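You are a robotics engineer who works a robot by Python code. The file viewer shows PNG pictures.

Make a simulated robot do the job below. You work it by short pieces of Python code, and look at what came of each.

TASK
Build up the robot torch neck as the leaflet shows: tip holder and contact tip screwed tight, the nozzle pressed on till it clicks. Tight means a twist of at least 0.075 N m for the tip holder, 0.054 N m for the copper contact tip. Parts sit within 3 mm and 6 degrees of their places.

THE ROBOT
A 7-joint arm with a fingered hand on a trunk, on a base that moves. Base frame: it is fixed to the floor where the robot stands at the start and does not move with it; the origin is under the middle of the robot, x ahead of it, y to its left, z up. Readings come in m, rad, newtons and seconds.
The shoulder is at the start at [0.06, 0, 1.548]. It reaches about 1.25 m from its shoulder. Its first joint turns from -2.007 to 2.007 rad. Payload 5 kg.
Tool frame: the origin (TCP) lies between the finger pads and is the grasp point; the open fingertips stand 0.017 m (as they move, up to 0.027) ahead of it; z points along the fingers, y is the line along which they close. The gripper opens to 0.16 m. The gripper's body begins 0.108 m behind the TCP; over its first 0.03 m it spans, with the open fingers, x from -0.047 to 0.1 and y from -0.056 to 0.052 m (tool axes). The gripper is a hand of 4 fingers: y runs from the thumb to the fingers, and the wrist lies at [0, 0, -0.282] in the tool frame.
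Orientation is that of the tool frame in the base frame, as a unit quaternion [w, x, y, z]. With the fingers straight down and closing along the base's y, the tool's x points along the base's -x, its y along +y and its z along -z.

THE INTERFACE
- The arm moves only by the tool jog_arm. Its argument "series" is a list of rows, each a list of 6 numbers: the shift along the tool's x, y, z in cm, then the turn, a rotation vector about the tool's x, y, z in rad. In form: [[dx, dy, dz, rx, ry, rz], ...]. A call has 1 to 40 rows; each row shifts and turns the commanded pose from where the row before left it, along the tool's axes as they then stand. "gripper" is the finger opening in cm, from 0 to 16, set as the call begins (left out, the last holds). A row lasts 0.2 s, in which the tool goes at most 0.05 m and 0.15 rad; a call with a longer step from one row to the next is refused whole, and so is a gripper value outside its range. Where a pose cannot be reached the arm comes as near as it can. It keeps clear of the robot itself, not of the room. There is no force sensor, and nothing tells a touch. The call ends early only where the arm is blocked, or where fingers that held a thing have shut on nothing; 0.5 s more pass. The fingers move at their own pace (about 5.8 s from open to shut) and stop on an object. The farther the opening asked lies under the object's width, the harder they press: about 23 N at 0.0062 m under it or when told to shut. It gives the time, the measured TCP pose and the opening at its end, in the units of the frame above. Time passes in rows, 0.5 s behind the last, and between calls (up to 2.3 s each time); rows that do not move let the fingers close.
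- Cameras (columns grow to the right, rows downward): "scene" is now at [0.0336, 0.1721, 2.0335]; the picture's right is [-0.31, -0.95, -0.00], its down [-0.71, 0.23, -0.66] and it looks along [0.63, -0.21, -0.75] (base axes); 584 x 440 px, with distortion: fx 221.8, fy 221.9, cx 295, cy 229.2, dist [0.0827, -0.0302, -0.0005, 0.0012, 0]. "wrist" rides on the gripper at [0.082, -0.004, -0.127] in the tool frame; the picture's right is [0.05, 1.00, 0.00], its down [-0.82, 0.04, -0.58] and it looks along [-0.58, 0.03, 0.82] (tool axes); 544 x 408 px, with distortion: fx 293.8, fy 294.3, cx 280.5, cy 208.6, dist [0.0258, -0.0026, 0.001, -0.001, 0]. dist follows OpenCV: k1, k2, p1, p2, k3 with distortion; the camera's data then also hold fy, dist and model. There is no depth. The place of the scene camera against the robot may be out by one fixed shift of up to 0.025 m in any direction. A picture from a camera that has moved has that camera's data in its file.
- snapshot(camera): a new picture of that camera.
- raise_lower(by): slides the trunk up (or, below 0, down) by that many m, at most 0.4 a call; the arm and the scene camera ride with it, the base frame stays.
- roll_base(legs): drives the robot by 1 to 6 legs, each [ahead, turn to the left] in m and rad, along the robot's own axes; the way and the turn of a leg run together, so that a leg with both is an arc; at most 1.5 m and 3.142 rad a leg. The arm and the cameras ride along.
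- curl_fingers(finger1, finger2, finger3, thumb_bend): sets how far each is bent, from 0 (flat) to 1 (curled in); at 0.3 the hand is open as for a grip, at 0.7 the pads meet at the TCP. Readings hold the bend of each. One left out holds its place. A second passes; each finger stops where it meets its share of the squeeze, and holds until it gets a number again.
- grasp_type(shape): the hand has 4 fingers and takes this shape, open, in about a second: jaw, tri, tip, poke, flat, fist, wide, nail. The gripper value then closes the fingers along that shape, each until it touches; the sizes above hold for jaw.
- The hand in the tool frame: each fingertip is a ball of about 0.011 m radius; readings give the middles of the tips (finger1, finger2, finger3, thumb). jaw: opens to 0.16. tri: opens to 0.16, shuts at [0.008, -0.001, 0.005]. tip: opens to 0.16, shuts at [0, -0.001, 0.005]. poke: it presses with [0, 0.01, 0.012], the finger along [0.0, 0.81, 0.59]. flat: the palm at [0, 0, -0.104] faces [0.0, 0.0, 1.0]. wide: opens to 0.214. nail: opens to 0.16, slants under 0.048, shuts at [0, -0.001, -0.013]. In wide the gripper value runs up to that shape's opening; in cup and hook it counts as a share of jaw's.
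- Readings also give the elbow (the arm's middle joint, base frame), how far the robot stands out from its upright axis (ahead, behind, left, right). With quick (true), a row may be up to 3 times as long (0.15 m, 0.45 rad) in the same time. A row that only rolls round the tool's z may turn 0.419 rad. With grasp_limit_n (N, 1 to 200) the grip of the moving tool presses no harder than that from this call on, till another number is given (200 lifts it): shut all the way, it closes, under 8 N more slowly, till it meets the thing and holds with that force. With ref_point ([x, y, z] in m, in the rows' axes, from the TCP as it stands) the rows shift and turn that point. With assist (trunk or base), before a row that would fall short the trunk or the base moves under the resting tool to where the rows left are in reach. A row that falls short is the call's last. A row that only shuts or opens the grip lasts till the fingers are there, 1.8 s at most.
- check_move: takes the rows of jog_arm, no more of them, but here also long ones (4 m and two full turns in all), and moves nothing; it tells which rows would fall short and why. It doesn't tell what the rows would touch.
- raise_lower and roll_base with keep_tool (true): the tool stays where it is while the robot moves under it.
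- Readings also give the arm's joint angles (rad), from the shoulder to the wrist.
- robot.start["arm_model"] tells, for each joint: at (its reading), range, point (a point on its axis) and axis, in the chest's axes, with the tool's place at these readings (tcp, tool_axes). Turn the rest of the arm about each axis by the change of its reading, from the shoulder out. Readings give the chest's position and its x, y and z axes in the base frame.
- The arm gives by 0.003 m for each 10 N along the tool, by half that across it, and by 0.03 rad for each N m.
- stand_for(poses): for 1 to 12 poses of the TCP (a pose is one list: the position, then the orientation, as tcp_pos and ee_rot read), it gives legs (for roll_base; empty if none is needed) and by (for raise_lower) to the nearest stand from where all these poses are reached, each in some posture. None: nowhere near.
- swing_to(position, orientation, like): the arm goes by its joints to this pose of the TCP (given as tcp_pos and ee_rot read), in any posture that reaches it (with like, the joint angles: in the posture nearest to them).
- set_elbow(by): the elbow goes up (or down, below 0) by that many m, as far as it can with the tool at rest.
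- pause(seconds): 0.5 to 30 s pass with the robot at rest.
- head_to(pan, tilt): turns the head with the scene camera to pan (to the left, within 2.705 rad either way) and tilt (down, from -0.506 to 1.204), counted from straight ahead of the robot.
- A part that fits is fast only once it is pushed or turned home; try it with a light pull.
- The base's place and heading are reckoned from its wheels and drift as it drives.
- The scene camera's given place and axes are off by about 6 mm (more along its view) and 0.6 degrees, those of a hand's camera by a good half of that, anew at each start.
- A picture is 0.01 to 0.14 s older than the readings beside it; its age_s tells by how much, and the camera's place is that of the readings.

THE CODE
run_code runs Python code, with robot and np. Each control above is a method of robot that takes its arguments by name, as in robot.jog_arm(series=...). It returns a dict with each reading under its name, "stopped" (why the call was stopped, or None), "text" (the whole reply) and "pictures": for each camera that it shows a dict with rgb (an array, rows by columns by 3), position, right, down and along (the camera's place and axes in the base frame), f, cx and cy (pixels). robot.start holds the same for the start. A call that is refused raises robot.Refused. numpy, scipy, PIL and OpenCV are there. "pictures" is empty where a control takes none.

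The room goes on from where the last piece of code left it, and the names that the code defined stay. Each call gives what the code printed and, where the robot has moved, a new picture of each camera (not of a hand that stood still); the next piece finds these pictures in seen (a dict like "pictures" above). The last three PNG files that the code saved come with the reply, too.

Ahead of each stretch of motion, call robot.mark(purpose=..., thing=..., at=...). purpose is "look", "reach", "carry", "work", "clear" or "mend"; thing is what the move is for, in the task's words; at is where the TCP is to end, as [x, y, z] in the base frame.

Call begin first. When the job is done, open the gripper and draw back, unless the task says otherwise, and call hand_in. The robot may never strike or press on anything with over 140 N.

Request:
begin()

```text
The code runs in /workdir/runs/start0.
time: 0.0
tcp_pos: [0.3867, -0.4458, 1.1429]
ee_rot: [0.001, 0.0, 1.0, -0.001]
width: 0.1603
shape: jaw
bend: [0.3, 0.3, 0.3, 0.3]
fingertips: [[0.0299, 0.0906, 0.0067], [0.0001, 0.0904, 0.0072], [-0.03, 0.0902, 0.007], [0.0003, -0.0917, 0.0038]]
joint angles: [1.082, 0.824, 0.169, 2.068, -0.457, 0.284, -2.094]
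elbow: [0.2509, -0.3497, 1.8563]
trunk travel left (down, up): [-0.903, 0.087]
robot x, y, heading: [-0.0021, -0.0018, -0.005]
stands out: [0.452, 0.31, 0.35, 0.554]
chest position: [0.0006, 0.0006, 1.5482]
chest axes: [[1.0, 0.0, 0.0], [0.0, 1.0, 0.0001], [0.0, -0.0001, 1.0]]
head pan, tilt: [-0.318, 0.85]
at 0 s; pictures: scene, wrist
```

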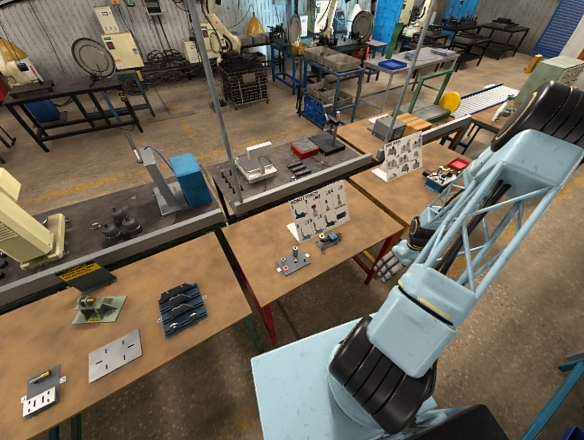

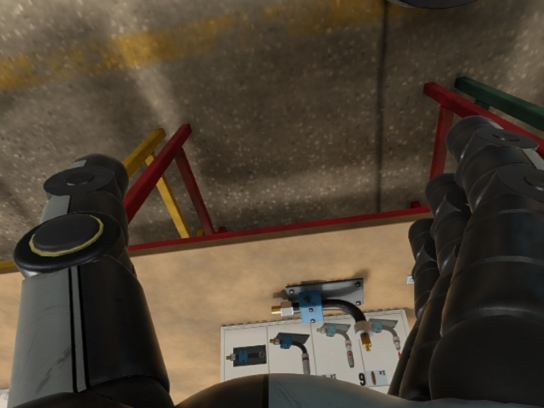

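```python
from PIL import Image
import cv2
s=robot.start
print(s.keys())
print(s['text'])
print(s['arm_model'])
for k,p in s['pictures'].items():
    print(k,{a:b for a,b in p.items() if a!='rgb'})
def crop(p,box,sc,name):
    im=Image.fromarray(p['rgb']).crop(box)
    im=im.resize((int(im.width*sc),int(im.height*sc)),Image.LANCZOS); im.save(name)
crop(s['pictures']['scene'],(255,170,385,290),8,'a.png')
im=Image.fromarray(s['pictures']['wrist']['rgb']).crop((200,260,440,408)).rotate(180).resize((1200,740),Image.LANCZOS); im.save('b.png')
```

```text
dict_keys(['stopped', 'text', 'time', 'tcp_pos', 'ee_rot', 'width', 'shape', 'bend', 'fingertips', 'joint angles', 'elbow', 'trunk travel left (down, up)', 'robot x, y, heading', 'stands out', 'chest position', 'chest axes', 'head pan, tilt', 'pictures', 'arm_model'])
time: 0.0
tcp_pos: [0.3867, -0.4458, 1.1429]
ee_rot: [0.001, 0.0, 1.0, -0.001]
width: 0.1603
shape: jaw
bend: [0.3, 0.3, 0.3, 0.3]
fingertips: [[0.0299, 0.0906, 0.0067], [0.0001, 0.0904, 0.0072], [-0.03, 0.0902, 0.007], [0.0003, -0.0917, 0.0038]]
joint angles: [1.082, 0.824, 0.169, 2.068, -0.457, 0.284, -2.094]
elbow: [0.2509, -0.3497, 1.8563]
trunk travel left (down, up): [-0.903, 0.087]
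robot x, y, heading: [-0.0021, -0.0018, -0.005]
stands out: [0.452, 0.31, 0.35, 0.554]
chest position: [0.0006, 0.0006, 1.5482]
chest axes: [[1.0, 0.0, 0.0], [0.0, 1.0, 0.0001], [0.0, -0.0001, 1.0]]
head pan, tilt: [-0.318, 0.85]
{'at': [1.08193, 0.82432, 0.17, 2.06769, -0.45797, 0.28484, -2.09492], 'range': [[-1.95477, 1.95477], [-0.31416, 2.70526], [-2.56563, 2.56563], [0.03491, 2.56563], [-2.86234, 2.86234], [-2.00713, 2.00713], [-3.00197, 3.00197]], 'point': [[0.0599, 0.0002, -0.0999], [0.0599, 0.0002, 0.0001], [0.1115, -0.0968, 0.1018], [0.252, -0.3453, 0.3079], [0.3105, -0.4013, 0.1773], [0.3867, -0.4454, -0.1234], [0.3867, -0.4454, -0.1934]], 'axis': [[0.0, -0.0001, -1.0], [0.8829, 0.4696, 0.0], [0.3447, -0.648, 0.6792], [0.8162, 0.5642, 0.1241], [0.2433, -0.1408, -0.9597], [0.5005, 0.8657, -0.0002], [0.0, -0.0002, -1.0]], 'slides': [False, False, False, False, False, False, False], 'tcp': [0.3867, -0.4454, -0.4052], 'tool_axes': [[-1.0, 0.0001, 0.0], [0.0001, 1.0, -0.0002], [0.0, -0.0002, -1.0]]}
scene {'position': array([0.0336, 0.1721, 2.0335]), 'right': array([-3.124e-01, -9.499e-01, -1.000e-04]), 'down': array([-0.7142,  0.235 , -0.6593]), 'along': array([ 0.6263, -0.2059, -0.7519]), 'f': 221.8, 'cx': 295.0, 'cy': 229.2, 'fy': 221.9, 'dist': array([ 0.0827, -0.0302, -0.0005,  0.0012,  0.    ]), 'model': 'radial', 'age_s': 0.133}
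wrist {'position': array([ 0.3056, -0.4493,  1.2675]), 'right': array([-0.0518,  0.9987, -0.0016]), 'down': array([0.816 , 0.0432, 0.5764]), 'along': array([ 0.5757,  0.0285, -0.8171]), 'f': 293.8, 'cx': 280.5, 'cy': 208.6, 'fy': 294.3, 'dist': array([ 0.0258, -0.0026,  0.001 , -0.001 ,  0.    ]), 'model': 'radial', 'age_s': 0.123}
at 0 s; pictures: a.png, b.png
```

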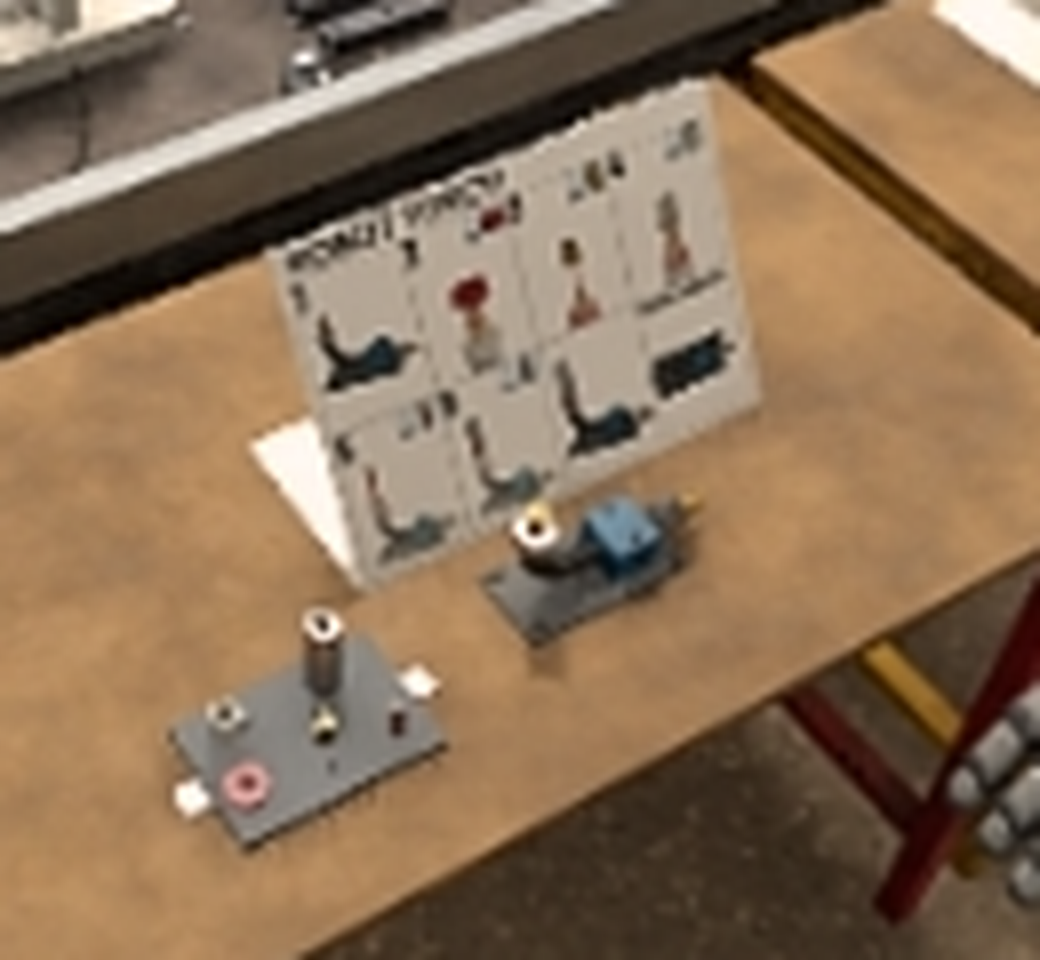

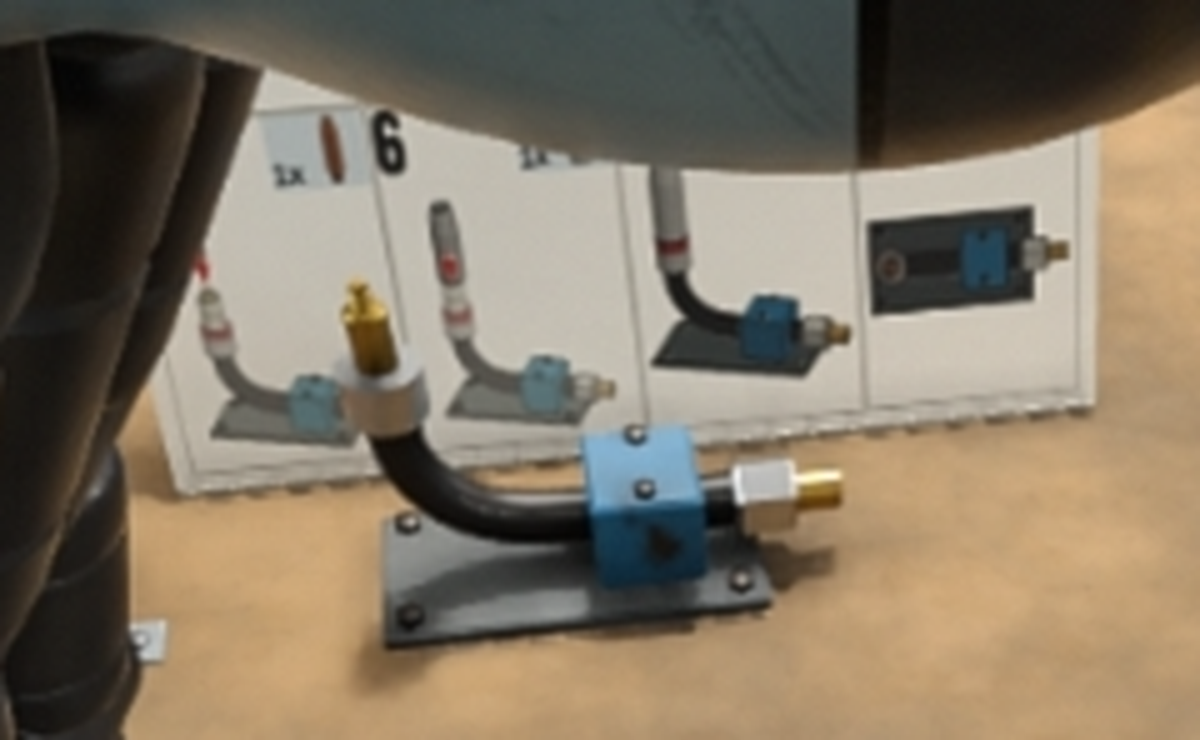

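```python
from scipy.spatial.transform import Rotation as Rot
def K(p): return np.array([[p['f'],0,p['cx']],[0,p['fy'],p['cy']],[0,0,1.]])
def Rc(p):
    M=np.array([p['right'],p['down'],p['along']]).T
    u,_,vt=np.linalg.svd(M); return u@vt
def ray(p,uv):
    n=cv2.undistortPoints(np.array([[uv]],float),K(p),np.array(p['dist'],float))[0,0]
    d=Rc(p)@np.array([n[0],n[1],1.]); return np.array(p['position'],float),d/np.linalg.norm(d)
def proj(p,X):
    X=np.atleast_2d(np.array(X,float)); Y=(X-p['position'])@Rc(p)
    return cv2.projectPoints(Y,np.zeros(3),np.zeros(3),K(p),np.array(p['dist'],float))[0][:,0]
def onz(p,uv,z):
    o,d=ray(p,uv); return o+d*(z-o[2])/d[2]
def tri(obs):
    A=np.zeros((3,3));b=np.zeros(3)
    for p,uv in obs:
        o,d=ray(p,uv); M=np.eye(3)-np.outer(d,d);A+=M;b+=M@o
    X=np.linalg.solve(A,b)
    return X,[np.round(proj(p,X)[0]-uv,1) for p,uv in obs]
np.set_printoptions(precision=4,suppress=True)
S0=s['pictures']['scene'];W0=s['pictures']['wrist']
sa=lambda x,y:(255+x/8-.5,170+y/8-.5)
wb=lambda x,y:(440-x/5-.5,408-y/5-.5)
for n,a,b in [('plate FL',(535,643),(388,645)),('plate BL',(480,580),(383,518)),('leaf BL',(365,590),(178,495)),('leaf BR',(762,405),(1095,405)),('brass end',(697,500),(842,487)),('neck top',(538,508),(358,288)),('tab',(437,685),(165,660))]:
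    print(n,tri([(S0,sa(*a)),(W0,wb(*b))]))
ims=[robot.snapshot(camera='scene') for i in range(8)]
print(ims[0].keys())
av=np.mean([r['pictures']['scene']['rgb'].astype(float) for r in ims],0)
p=dict(S0);p['rgb']=av.astype(np.uint8)
crop(p,(270,175,360,285),10,'a.png')
```

```text
plate FL (array([ 0.7868, -0.2554,  0.8452]), [array([-0.2,  1.5]), array([-1.9,  4.3])])
plate BL (array([ 0.8628, -0.237 ,  0.8481]), [array([-0.2,  1. ]), array([-1.4,  2.9])])
leaf BL (array([ 0.8787, -0.1398,  0.8483]), [array([-0.3,  1.6]), array([-1.8,  4.3])])
leaf BR (array([ 0.9929, -0.5699,  0.8275]), [array([-0.3,  0.4]), array([-1.1,  1.1])])
brass end (array([ 0.8827, -0.4447,  0.8565]), [array([-0.3,  0.7]), array([-1.5,  2.1])])
neck top (array([ 0.8293, -0.2633,  0.9727]), [array([-0.3,  0.8]), array([-1.4,  2.6])])
tab (array([ 0.7712, -0.1647,  0.8468]), [array([-0.1,  1.6]), array([-1.8,  4.6])])
dict_keys(['stopped', 'text', 'taken', 'pictures'])
at 0 s; pictures: a.png
```

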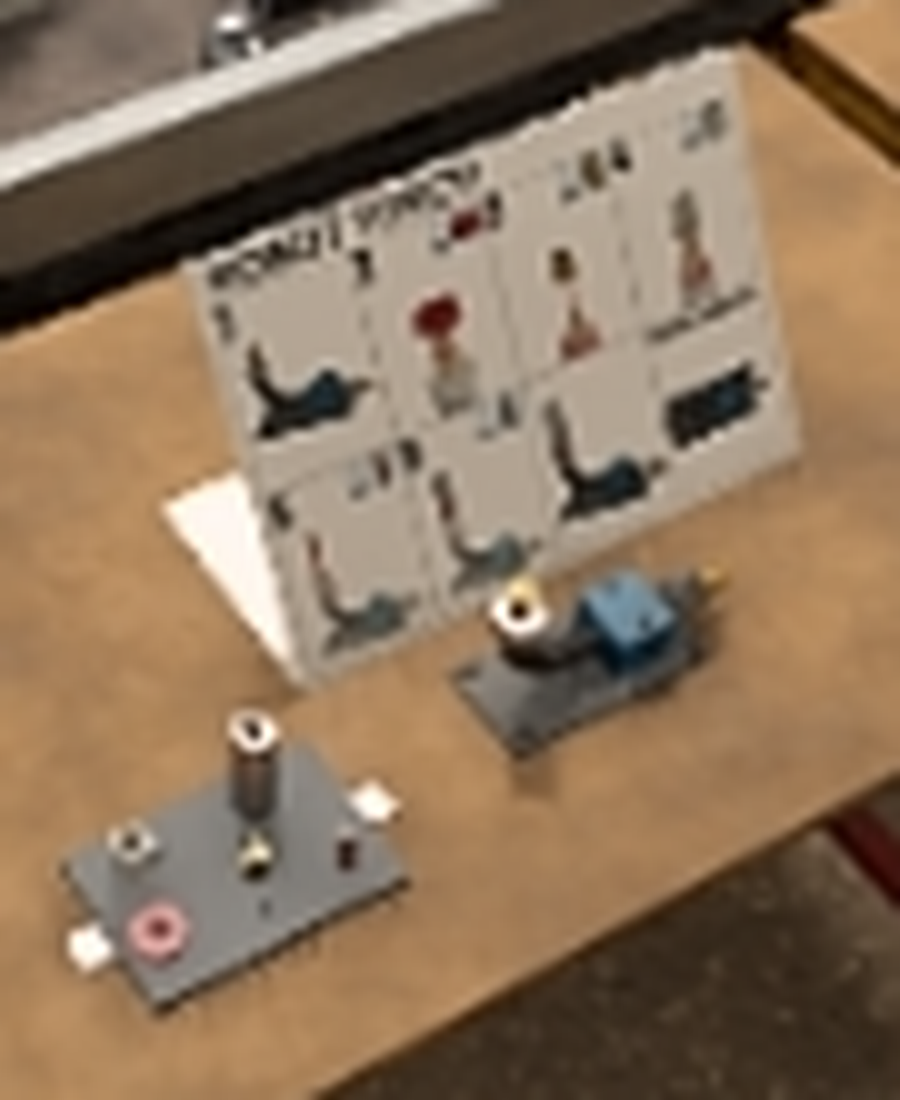

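```python
import pickle
for n,a,z in [('ring',(247,782),.865),('diff',(226,710),.875),('holder',(323,720),.875),('tip',(398,718),.87),('nozzle',(323,623),.93)]:
    print(n,onz(S0,sa(*a),z))
def q2R(q): return Rot.from_quat([q[1],q[2],q[3],q[0]])
R0=Rot.from_matrix(np.diag([-1.,1,-1]))
def ori(yaw=0,pitch=0): return Rot.from_euler('z',yaw)*Rot.from_euler('y',-pitch)*R0
class St: pass
st=St(); st.r=s; st.p=np.array(s['tcp_pos']); st.R=R0
LOG=[('start',s)]
def show(r):
    print('t',r['time'],'tcp',r['tcp_pos'],'q',r['ee_rot'],'w',r['width'],'stopped',r['stopped'])
    print('  tips',r['fingertips'],'\n  j',r['joint angles'])
def rows_for(poses):
    rows=[];p,R=st.p,st.R
    for P,Q in poses:
        rows.append(list(R.inv().apply(P-p)*100)+list((R.inv()*Q).as_rotvec())); p,R=P,Q
    return [[float(v) for v in r] for r in rows]
def path(pts,Q=None,v=0.04,w=0.12,n=None,rs=(0,1),ease=True):
    # smooth (Bezier) path through control points, eased
    C=np.array([st.p]+[np.array(x,float) for x in pts]); Q=st.R if Q is None else Q
    from scipy.interpolate import BSpline
    k=min(2,len(C)-1); t=np.r_[[0]*k,np.linspace(0,1,len(C)-k+1),[1]*k]
    u=np.linspace(0,1,400); B=BSpline(t,C,k)(u)
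    L=np.r_[0,np.cumsum(np.linalg.norm(np.diff(B,axis=0),axis=1))]+u*1e-9
    rv=(st.R.inv()*Q).as_rotvec()
    if n is None: n=int(max(2,np.ceil(1.25*max(L[-1]/v,np.linalg.norm(rv)/w/(rs[1]-rs[0])))))
    out=[]
    for i in range(1,n+1):
        a=i/n
        if ease: a=0.5*a+0.5*(3*a*a-2*a**3)
        P=np.array([np.interp(a*L[-1],L,B[:,j]) for j in range(3)])
        b=np.clip((a-rs[0])/(rs[1]-rs[0]),0,1)
        out.append((P,st.R*Rot.from_rotvec(rv*b)))
    return out
def run(poses,name='',**kw):
    r=robot.jog_arm(series=rows_for(poses),**kw)
    st.p,st.R=poses[-1]; st.r=r; LOG.append((name,r)); show(r)
    print('  err mm',(np.array(r['tcp_pos'])-st.p)*1000,'rot',(q2R(r['ee_rot'])*st.R.inv()).as_rotvec())
    if r['stopped']: print(r['text'])
    return r
V={}
def snap(name,cam='wrist',n=6):
    rs=[robot.snapshot(camera=cam)['pictures'][cam] for i in range(n)]
    p=dict(rs[-1]); p['f32']=np.mean([x['rgb'].astype(np.float32) for x in rs],0); p['rgb']=np.clip(p['f32']+.5,0,255).astype(np.uint8)
    p['r']={k:v for k,v in st.r.items() if k!='pictures'}; p['cmd']=(st.p.copy(),st.R); V[name]=p; return p
snap('v0')
robot.mark(purpose='look',thing='leaflet',at=[0.71,-0.33,1.08])
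r=robot.grasp_type(shape='tip'); show(r)
P=path([[0.71,-0.33,1.08]],ori(0,0.33))
print(robot.check_move(series=rows_for(P))['text'])
run(P,'leaflet')
p=snap('v1'); crop(p,(0,0,544,408),2.5,'a.png'); Image.open('a.png').rotate(180).save('a.png')
```

```text
ring [0.7331 0.0038 0.865 ]
diff [0.7941 0.0024 0.875 ]
holder [ 0.7618 -0.0664  0.875 ]
tip [ 0.7485 -0.1235  0.87  ]
nozzle [ 0.8114 -0.0828  0.93  ]
t 0.9 tcp [0.3867, -0.4458, 1.1429] q [0.001, 0.0, 1.0, -0.001] w 0.1603 stopped None
  tips [[0.0308, 0.1229, -0.0131], [0.0001, 0.0904, 0.0072], [-0.0297, 0.1229, -0.0134], [0.0002, -0.0935, 0.0038]] 
  j [1.082, 0.824, 0.171, 2.068, -0.457, 0.284, -2.094]
every row is in reach
fingertips at the last pose, as now bent (base frame): [[0.677, -0.207, 1.083], [0.712, -0.24, 1.073], [0.734, -0.207, 1.103], [0.711, -0.423, 1.076]]
t 3.6 tcp [0.7108, -0.3297, 1.0801] q [0.162, 0.002, 0.987, -0.001] w 0.1603 stopped None
  tips [[0.0298, 0.1249, -0.0157], [0.0004, 0.0895, 0.0058], [-0.03, 0.1244, -0.0151], [0.0002, -0.0935, 0.0038]] 
  j [0.719, 1.058, 0.244, 1.756, -0.374, 0.077, -1.822]
  err mm [0.8 0.3 0.1] rot [-0.0013  0.0046 -0.0043]
at 4 s; pictures: scene, wrist, a.png
```

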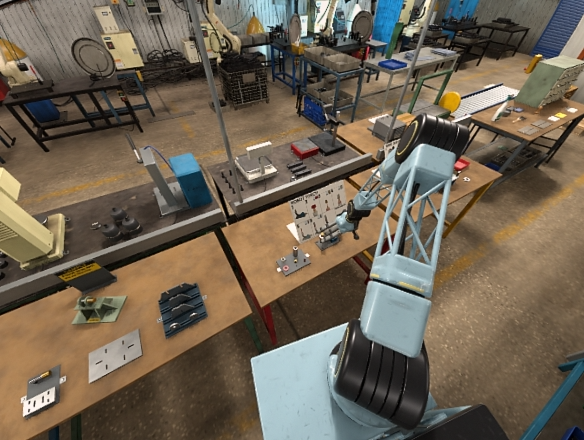

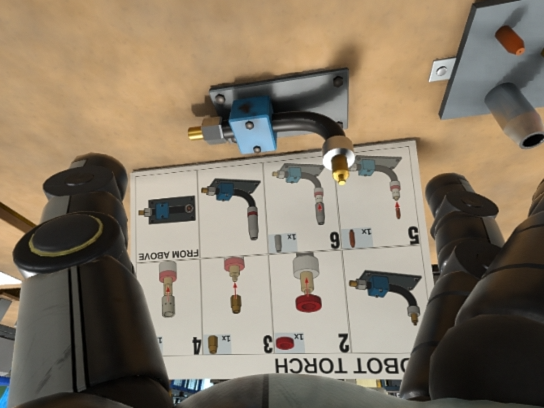

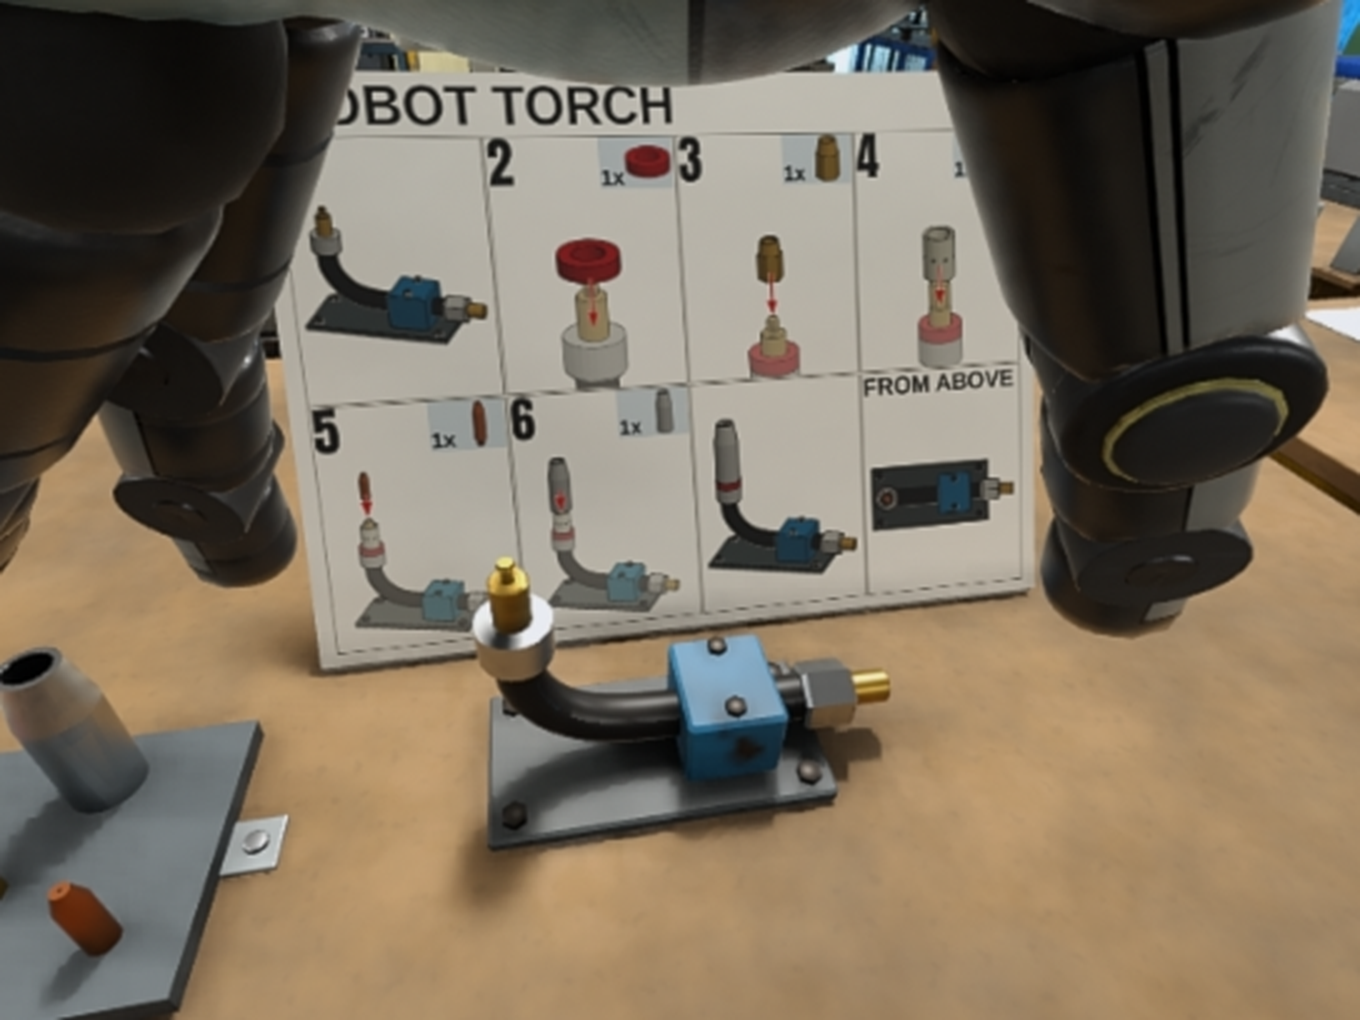

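```python
from PIL import ImageDraw
def zoom(p,c,h,name,sc=None,marks=None,curves=None,gamma=1.0,grid=10,hv=None):
    # unrotated zoom with pixel ticks
    hv=hv or h
    x0,y0=int(c[0]-h),int(c[1]-hv); sc=sc or int(1000/(2*max(h,hv)))
    a=(255*(p['f32']/255)**gamma).astype(np.uint8) if 'f32' in p else p['rgb']
    im=Image.fromarray(a).crop((x0,y0,x0+2*h,y0+2*hv)).resize((2*h*sc,2*hv*sc),Image.BICUBIC)
    d=ImageDraw.Draw(im); T=lambda u,v:((u-x0+.5)*sc,(v-y0+.5)*sc)
    for u in range(-(-x0//grid)*grid,x0+2*h,grid):
        d.text((T(u,0)[0]-8,0),str(u),fill=(0,255,255))
        for v in range(-(-y0//grid)*grid,y0+2*hv,grid):
            X,Y=T(u,v); d.ellipse((X-1,Y-1,X+1,Y+1),fill=(0,255,255))
    for v in range(-(-y0//grid)*grid,y0+2*hv,grid): d.text((0,T(0,v)[1]-5),str(v),fill=(0,255,255))
    for m in (marks if marks is not None else []):
        X,Y=T(*m); d.line((X-6,Y,X+6,Y),fill=(0,255,0)); d.line((X,Y-6,X,Y+6),fill=(0,255,0))
    for cv in (curves or []):
        d.line([T(*q) for q in cv],fill=(0,255,0))
    if name: im.save(name)
    return im
p=snap('v1',n=12)
Image.fromarray(p['rgb']).crop((140,160,420,365)).rotate(180).resize((1400,1025),Image.LANCZOS).save('a.png')
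zoom(p,(338,160),35,'b.png'); zoom(V['v0'],(364,335),25,'c.png')
```

```text
at 4 s; pictures: a.png, b.png, c.png
```

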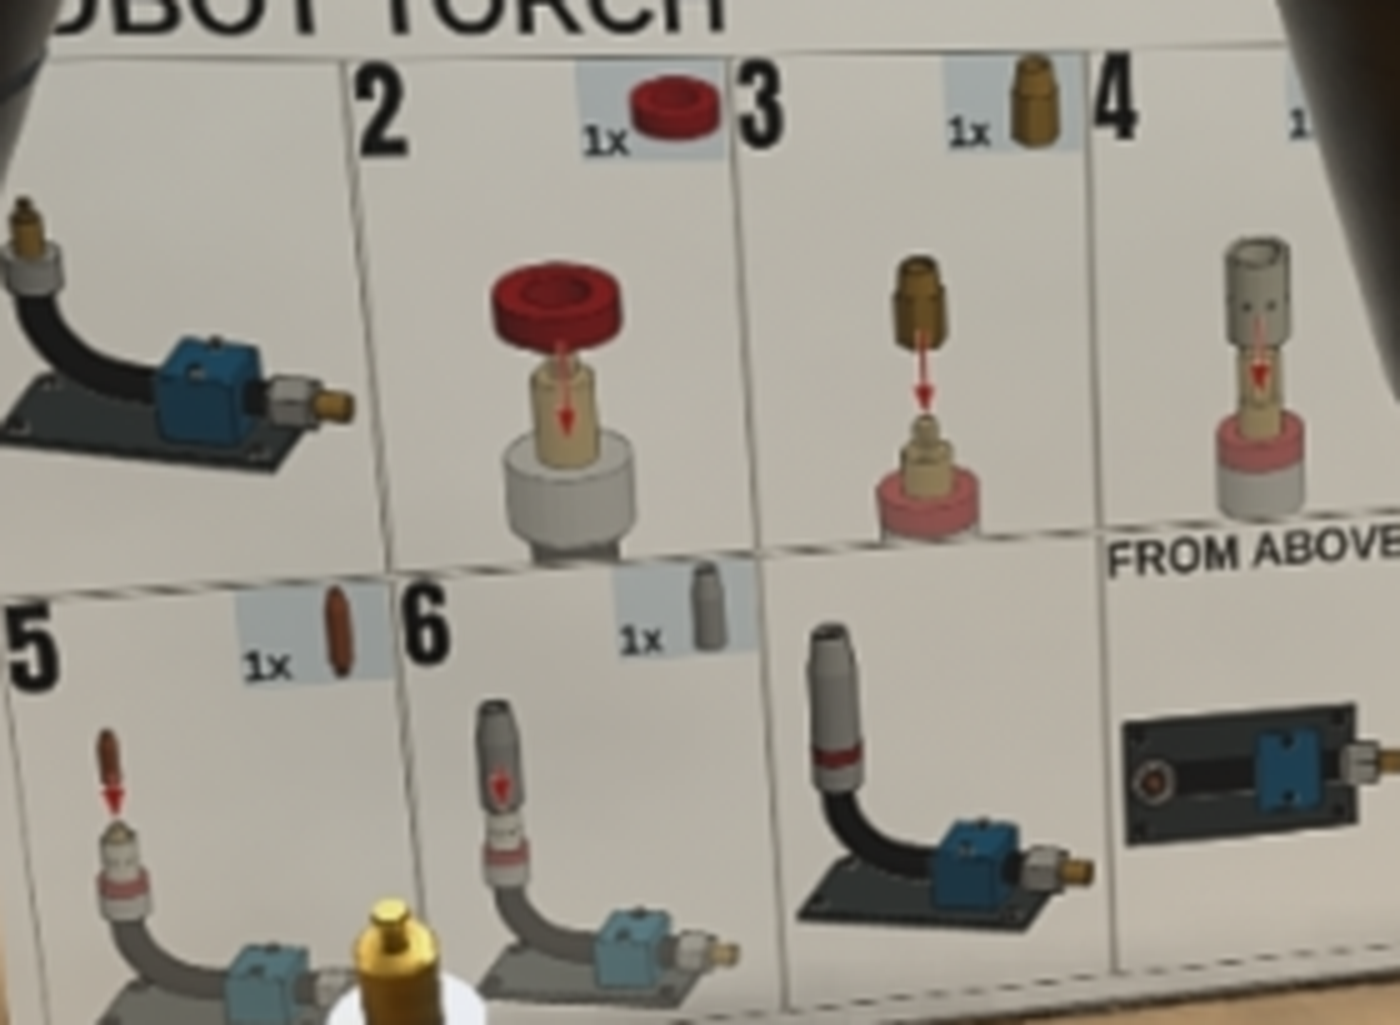

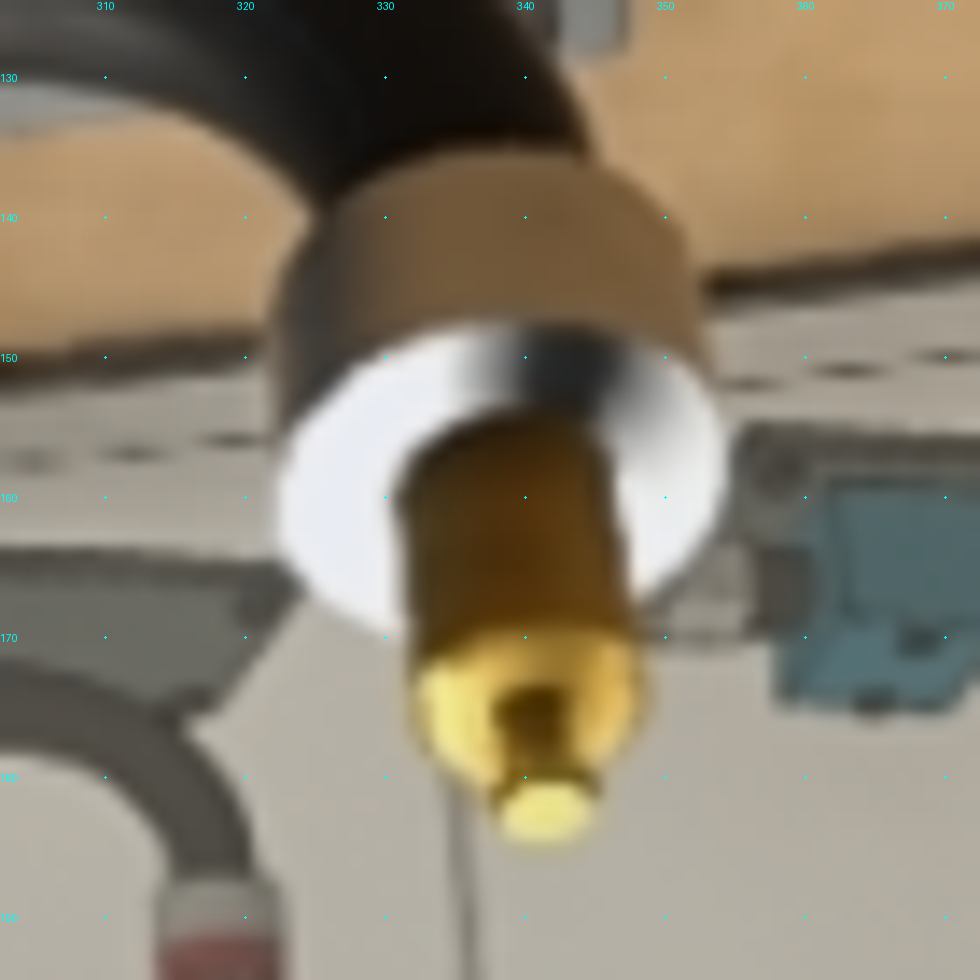

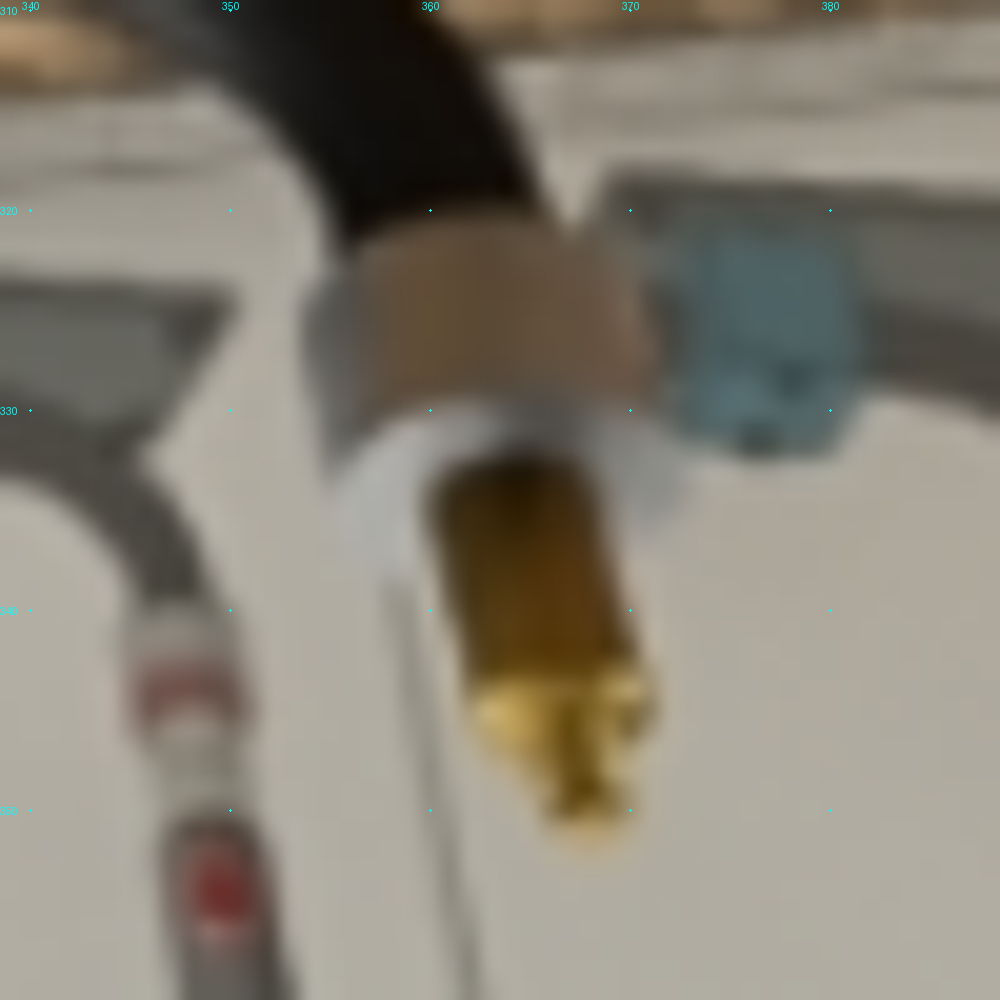

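```python
print(tri([(V['v0'],(368,351)),(V['v1'],(341.4,182.2))]))
print(tri([(V['v0'],(363.8,334.4)),(V['v1'],(338.4,159.3))]))
robot.mark(purpose='reach',thing='red insulating ring',at=[0.735,0.0,0.865])
P=path([[0.70,-0.1,1.06],[0.725,0.0,0.985]],ori(0,0))
print(robot.check_move(series=rows_for(P))['text'])
run(P,'over ring',gripper=7)
p=snap('v2'); crop(p,(0,0,544,408),2.5,'a.png')
```

```text
(array([ 0.8084, -0.2676,  0.9817]), [array([-0.2,  0.1]), array([ 0.3, -0.1])])
(array([ 0.8086, -0.2675,  0.9499]), [array([-0.1,  0. ]), array([ 0.2, -0.1])])
every row is in reach
fingertips at the last pose, as now bent (base frame): [[0.695, 0.125, 1.0], [0.725, 0.09, 0.979], [0.755, 0.125, 1.0], [0.725, -0.093, 0.981]]
t 6.4 tcp [0.7254, -0.0006, 0.9848] q [0.001, -0.001, 1.0, -0.001] w 0.0705 stopped None
  tips [[0.0302, 0.1242, -0.0156], [0.0, 0.0449, 0.0065], [-0.0299, 0.1242, -0.0148], [-0.0001, -0.0481, 0.0044]] 
  j [0.019, 1.196, 0.026, 1.628, -0.084, 0.318, -1.501]
  err mm [ 0.4 -0.6 -0.2] rot [-0.002 -0.002  0.002]
at 6 s; pictures: scene, wrist, a.png
```

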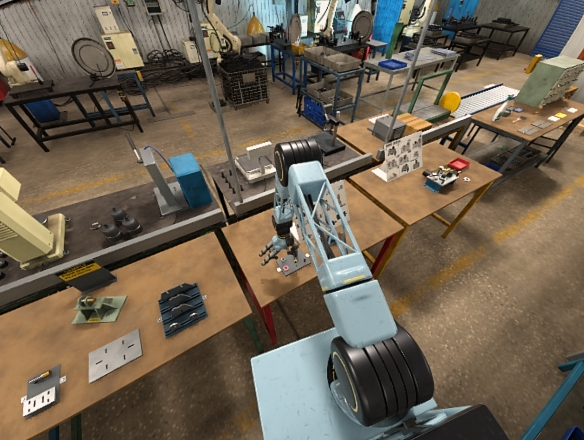

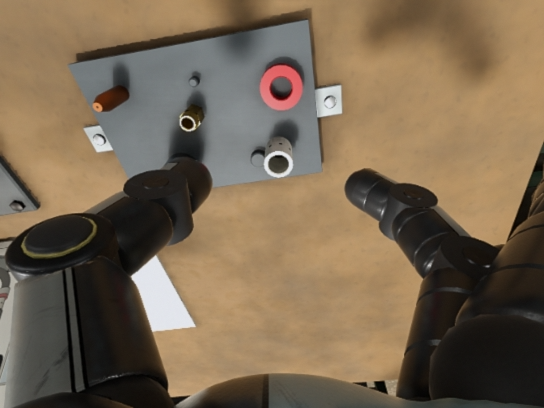

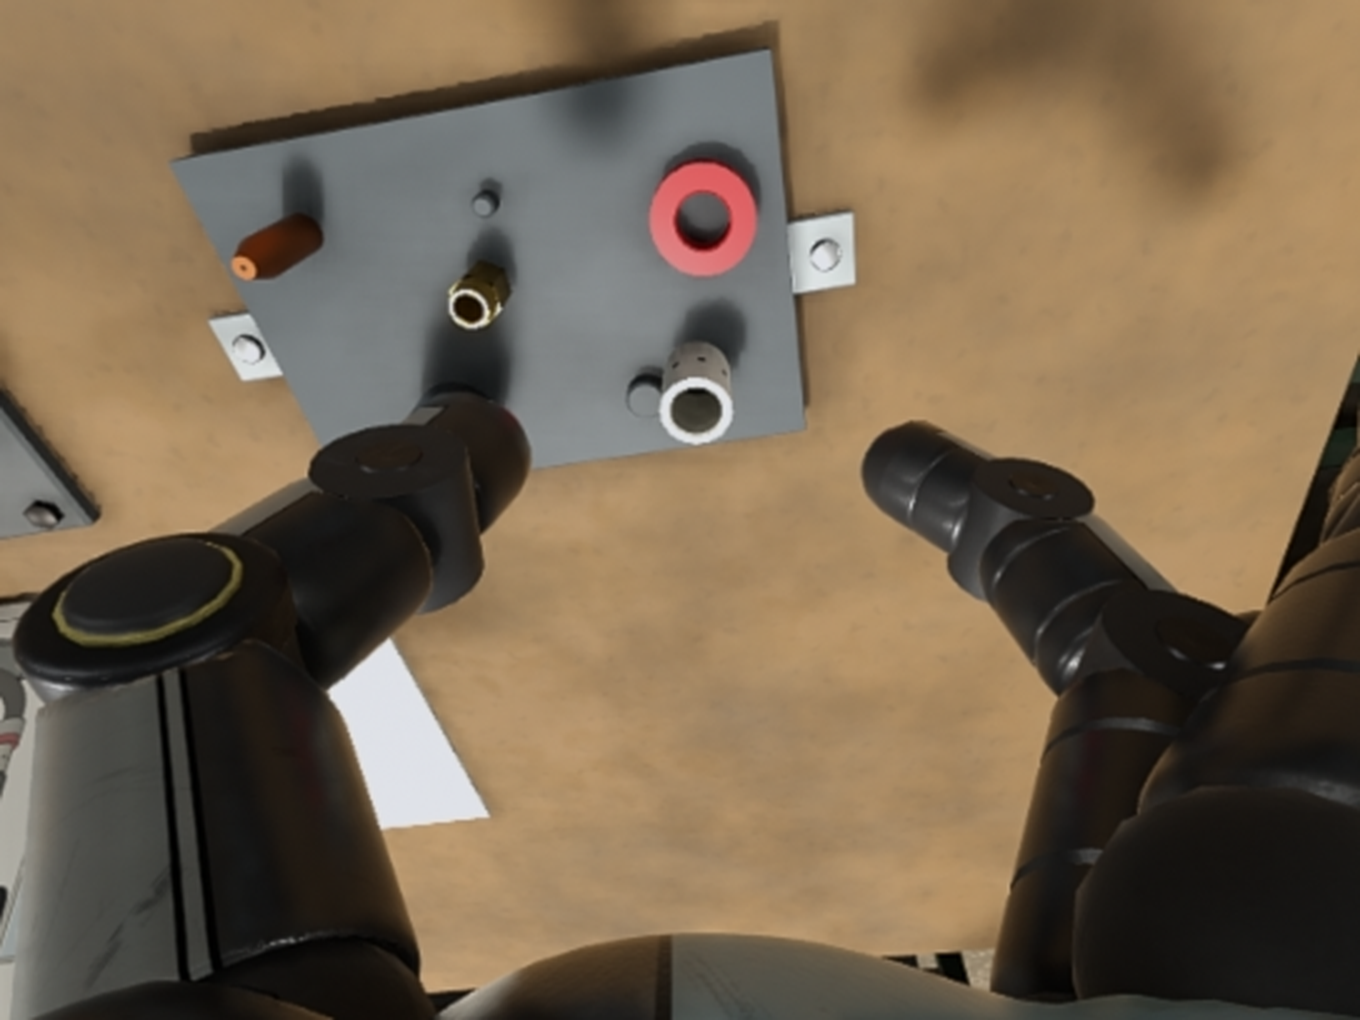

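```python
p=snap('v2',n=12)
zoom(p,(290,120),65,'a.png',gamma=.8); zoom(p,(140,105),75,'b.png',gamma=.7,hv=55,sc=9); zoom(V['v1'],(484,76),60,'c.png',hv=76,sc=8,gamma=.8)
```

```text
at 6 s; pictures: a.png, b.png, c.png
```

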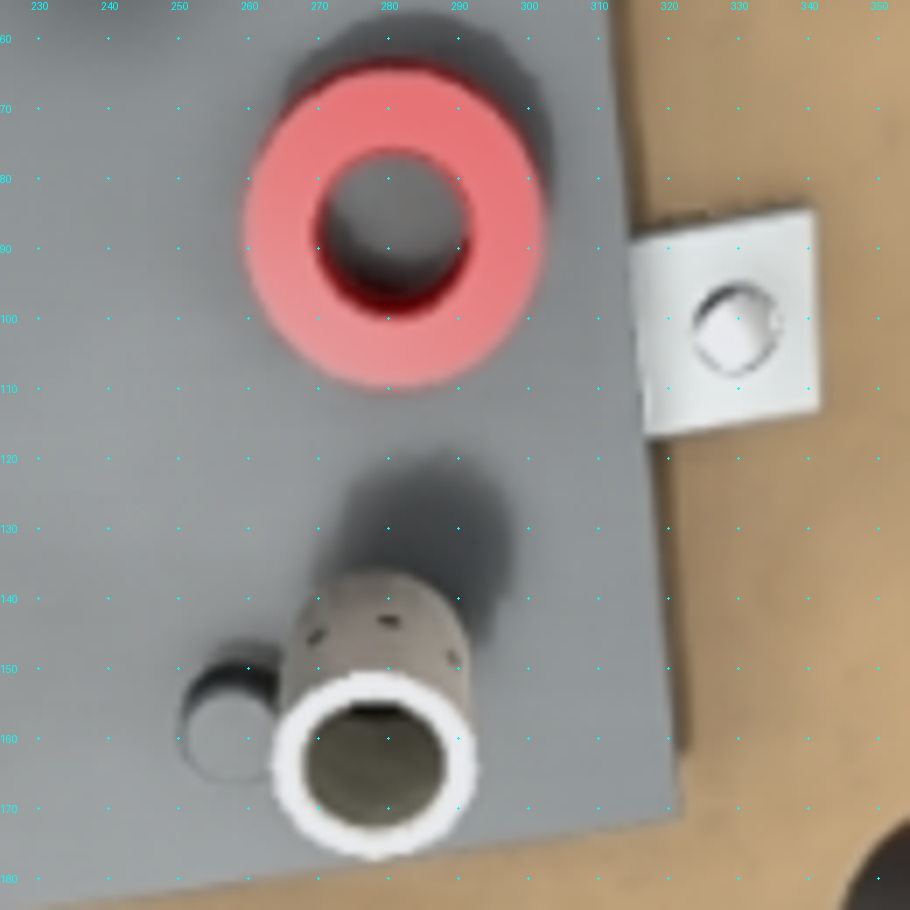

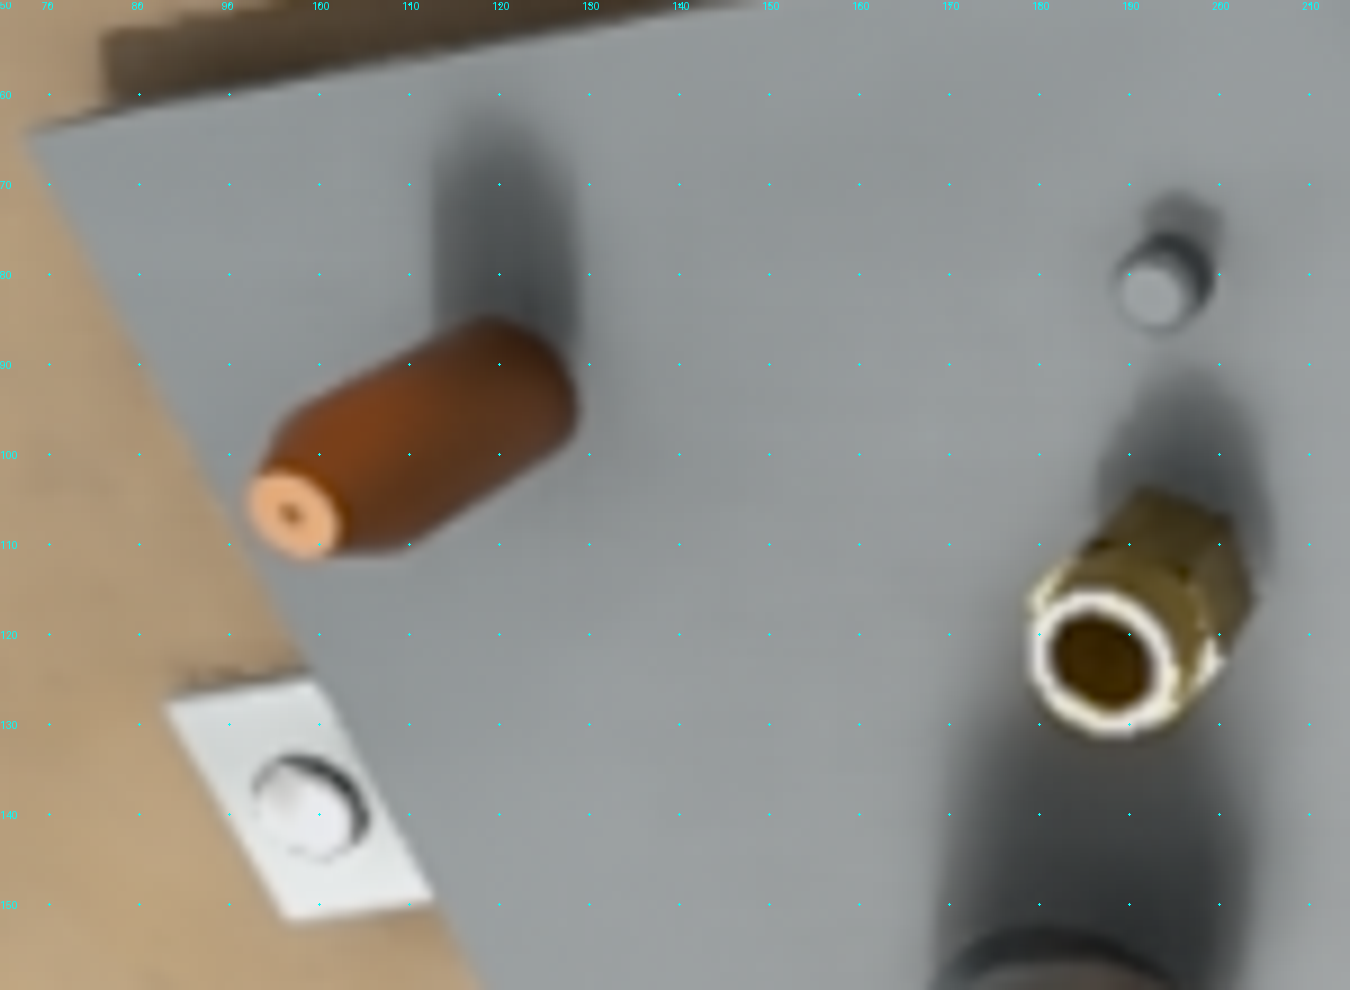

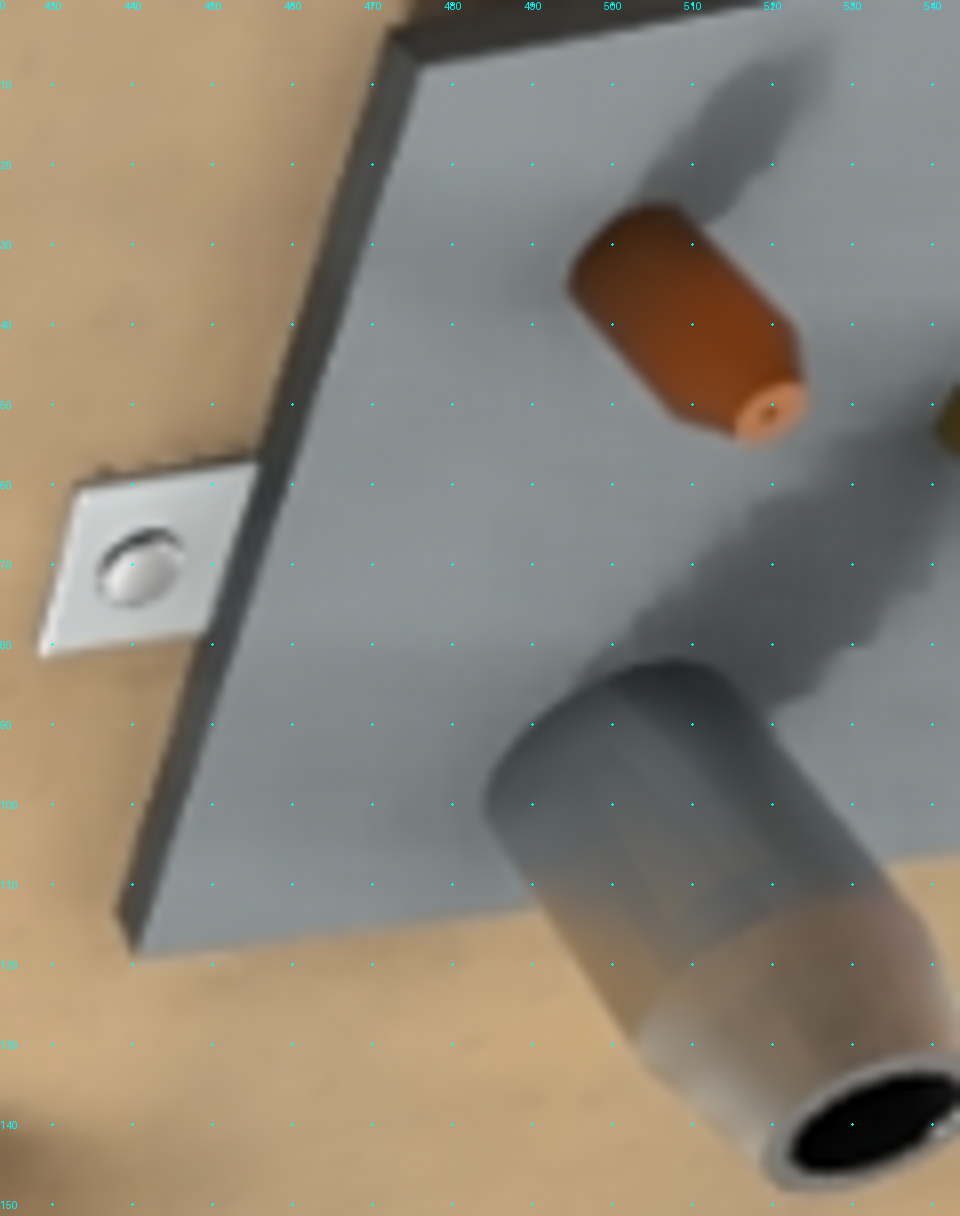

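```python
for k,p in V.items():
    R=q2R(p['r']['ee_rot']); print(k,R.inv().apply(p['position']-np.array(p['r']['tcp_pos'])),(R.inv()*Rot.from_matrix(Rc(p))).as_rotvec())
for n,a,b in [('tiptop',(519.6,50.9),(96.8,106.6)),('plFR',(475.8,7.8),(67.3,64.2)),('tabFR',(432.9,60.3),(82.4,127.7)),('tabBR',(428.3,81.6),(96.2,152.1))]:
    print(n,tri([(V['v1'],a),(V['v2'],b)]))
p=V['v2']
def tips(p):
    R=q2R(p['r']['ee_rot']); return R.apply(np.array(p['r']['fingertips']))+p['r']['tcp_pos']
def ball(p,c,r):
    d=c-p['position'];D=np.linalg.norm(d);d/=D;a=np.cross(d,[0,0,1.]);a/=np.linalg.norm(a);b=np.cross(d,a);t=np.linspace(0,2*np.pi,50)[:,None]
    return proj(p,c+r*(a*np.cos(t)+b*np.sin(t)))
def circ(c,r,n=60,R=None):
    t=np.linspace(0,2*np.pi,n); X=np.c_[r*np.cos(t),r*np.sin(t),0*t]
    return np.array(c)+(X if R is None else R.apply(X))
T=tips(p)
zoom(p,(280,190),150,'a.png',hv=70,sc=5,gamma=.6,curves=[ball(p,T[1],.011),ball(p,T[3],.013)],marks=proj(p,[T[1],T[3],p['r']['tcp_pos']]),grid=20)
zoom(p,(25,190),30,'b.png',gamma=.7);zoom(V['v1'],(280,110),80,'c.png',hv=55,sc=8,gamma=.7)
```

```text
v0 [ 0.0809 -0.0037 -0.1248] [-0.489  -0.4636  1.4675]
v1 [ 0.0806 -0.0043 -0.1262] [-0.4885 -0.4662  1.4666]
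v2 [ 0.0809 -0.0038 -0.1278] [-0.4925 -0.4642  1.4677]
tiptop (array([ 0.7124, -0.1261,  0.9068]), [array([ 0.6, -1.1]), array([0. , 1.3])])
plFR (array([ 0.6949, -0.1604,  0.8689]), [array([ 0.6, -1.3]), array([0.1, 1.4])])
tabFR (array([ 0.7467, -0.1718,  0.8598]), [array([ 0.2, -0.6]), array([0. , 0.7])])
tabBR (array([ 0.7691, -0.1665,  0.8609]), [array([ 0.3, -0.9]), array([-0.,  1.])])
at 6 s; pictures: a.png, b.png, c.png
```

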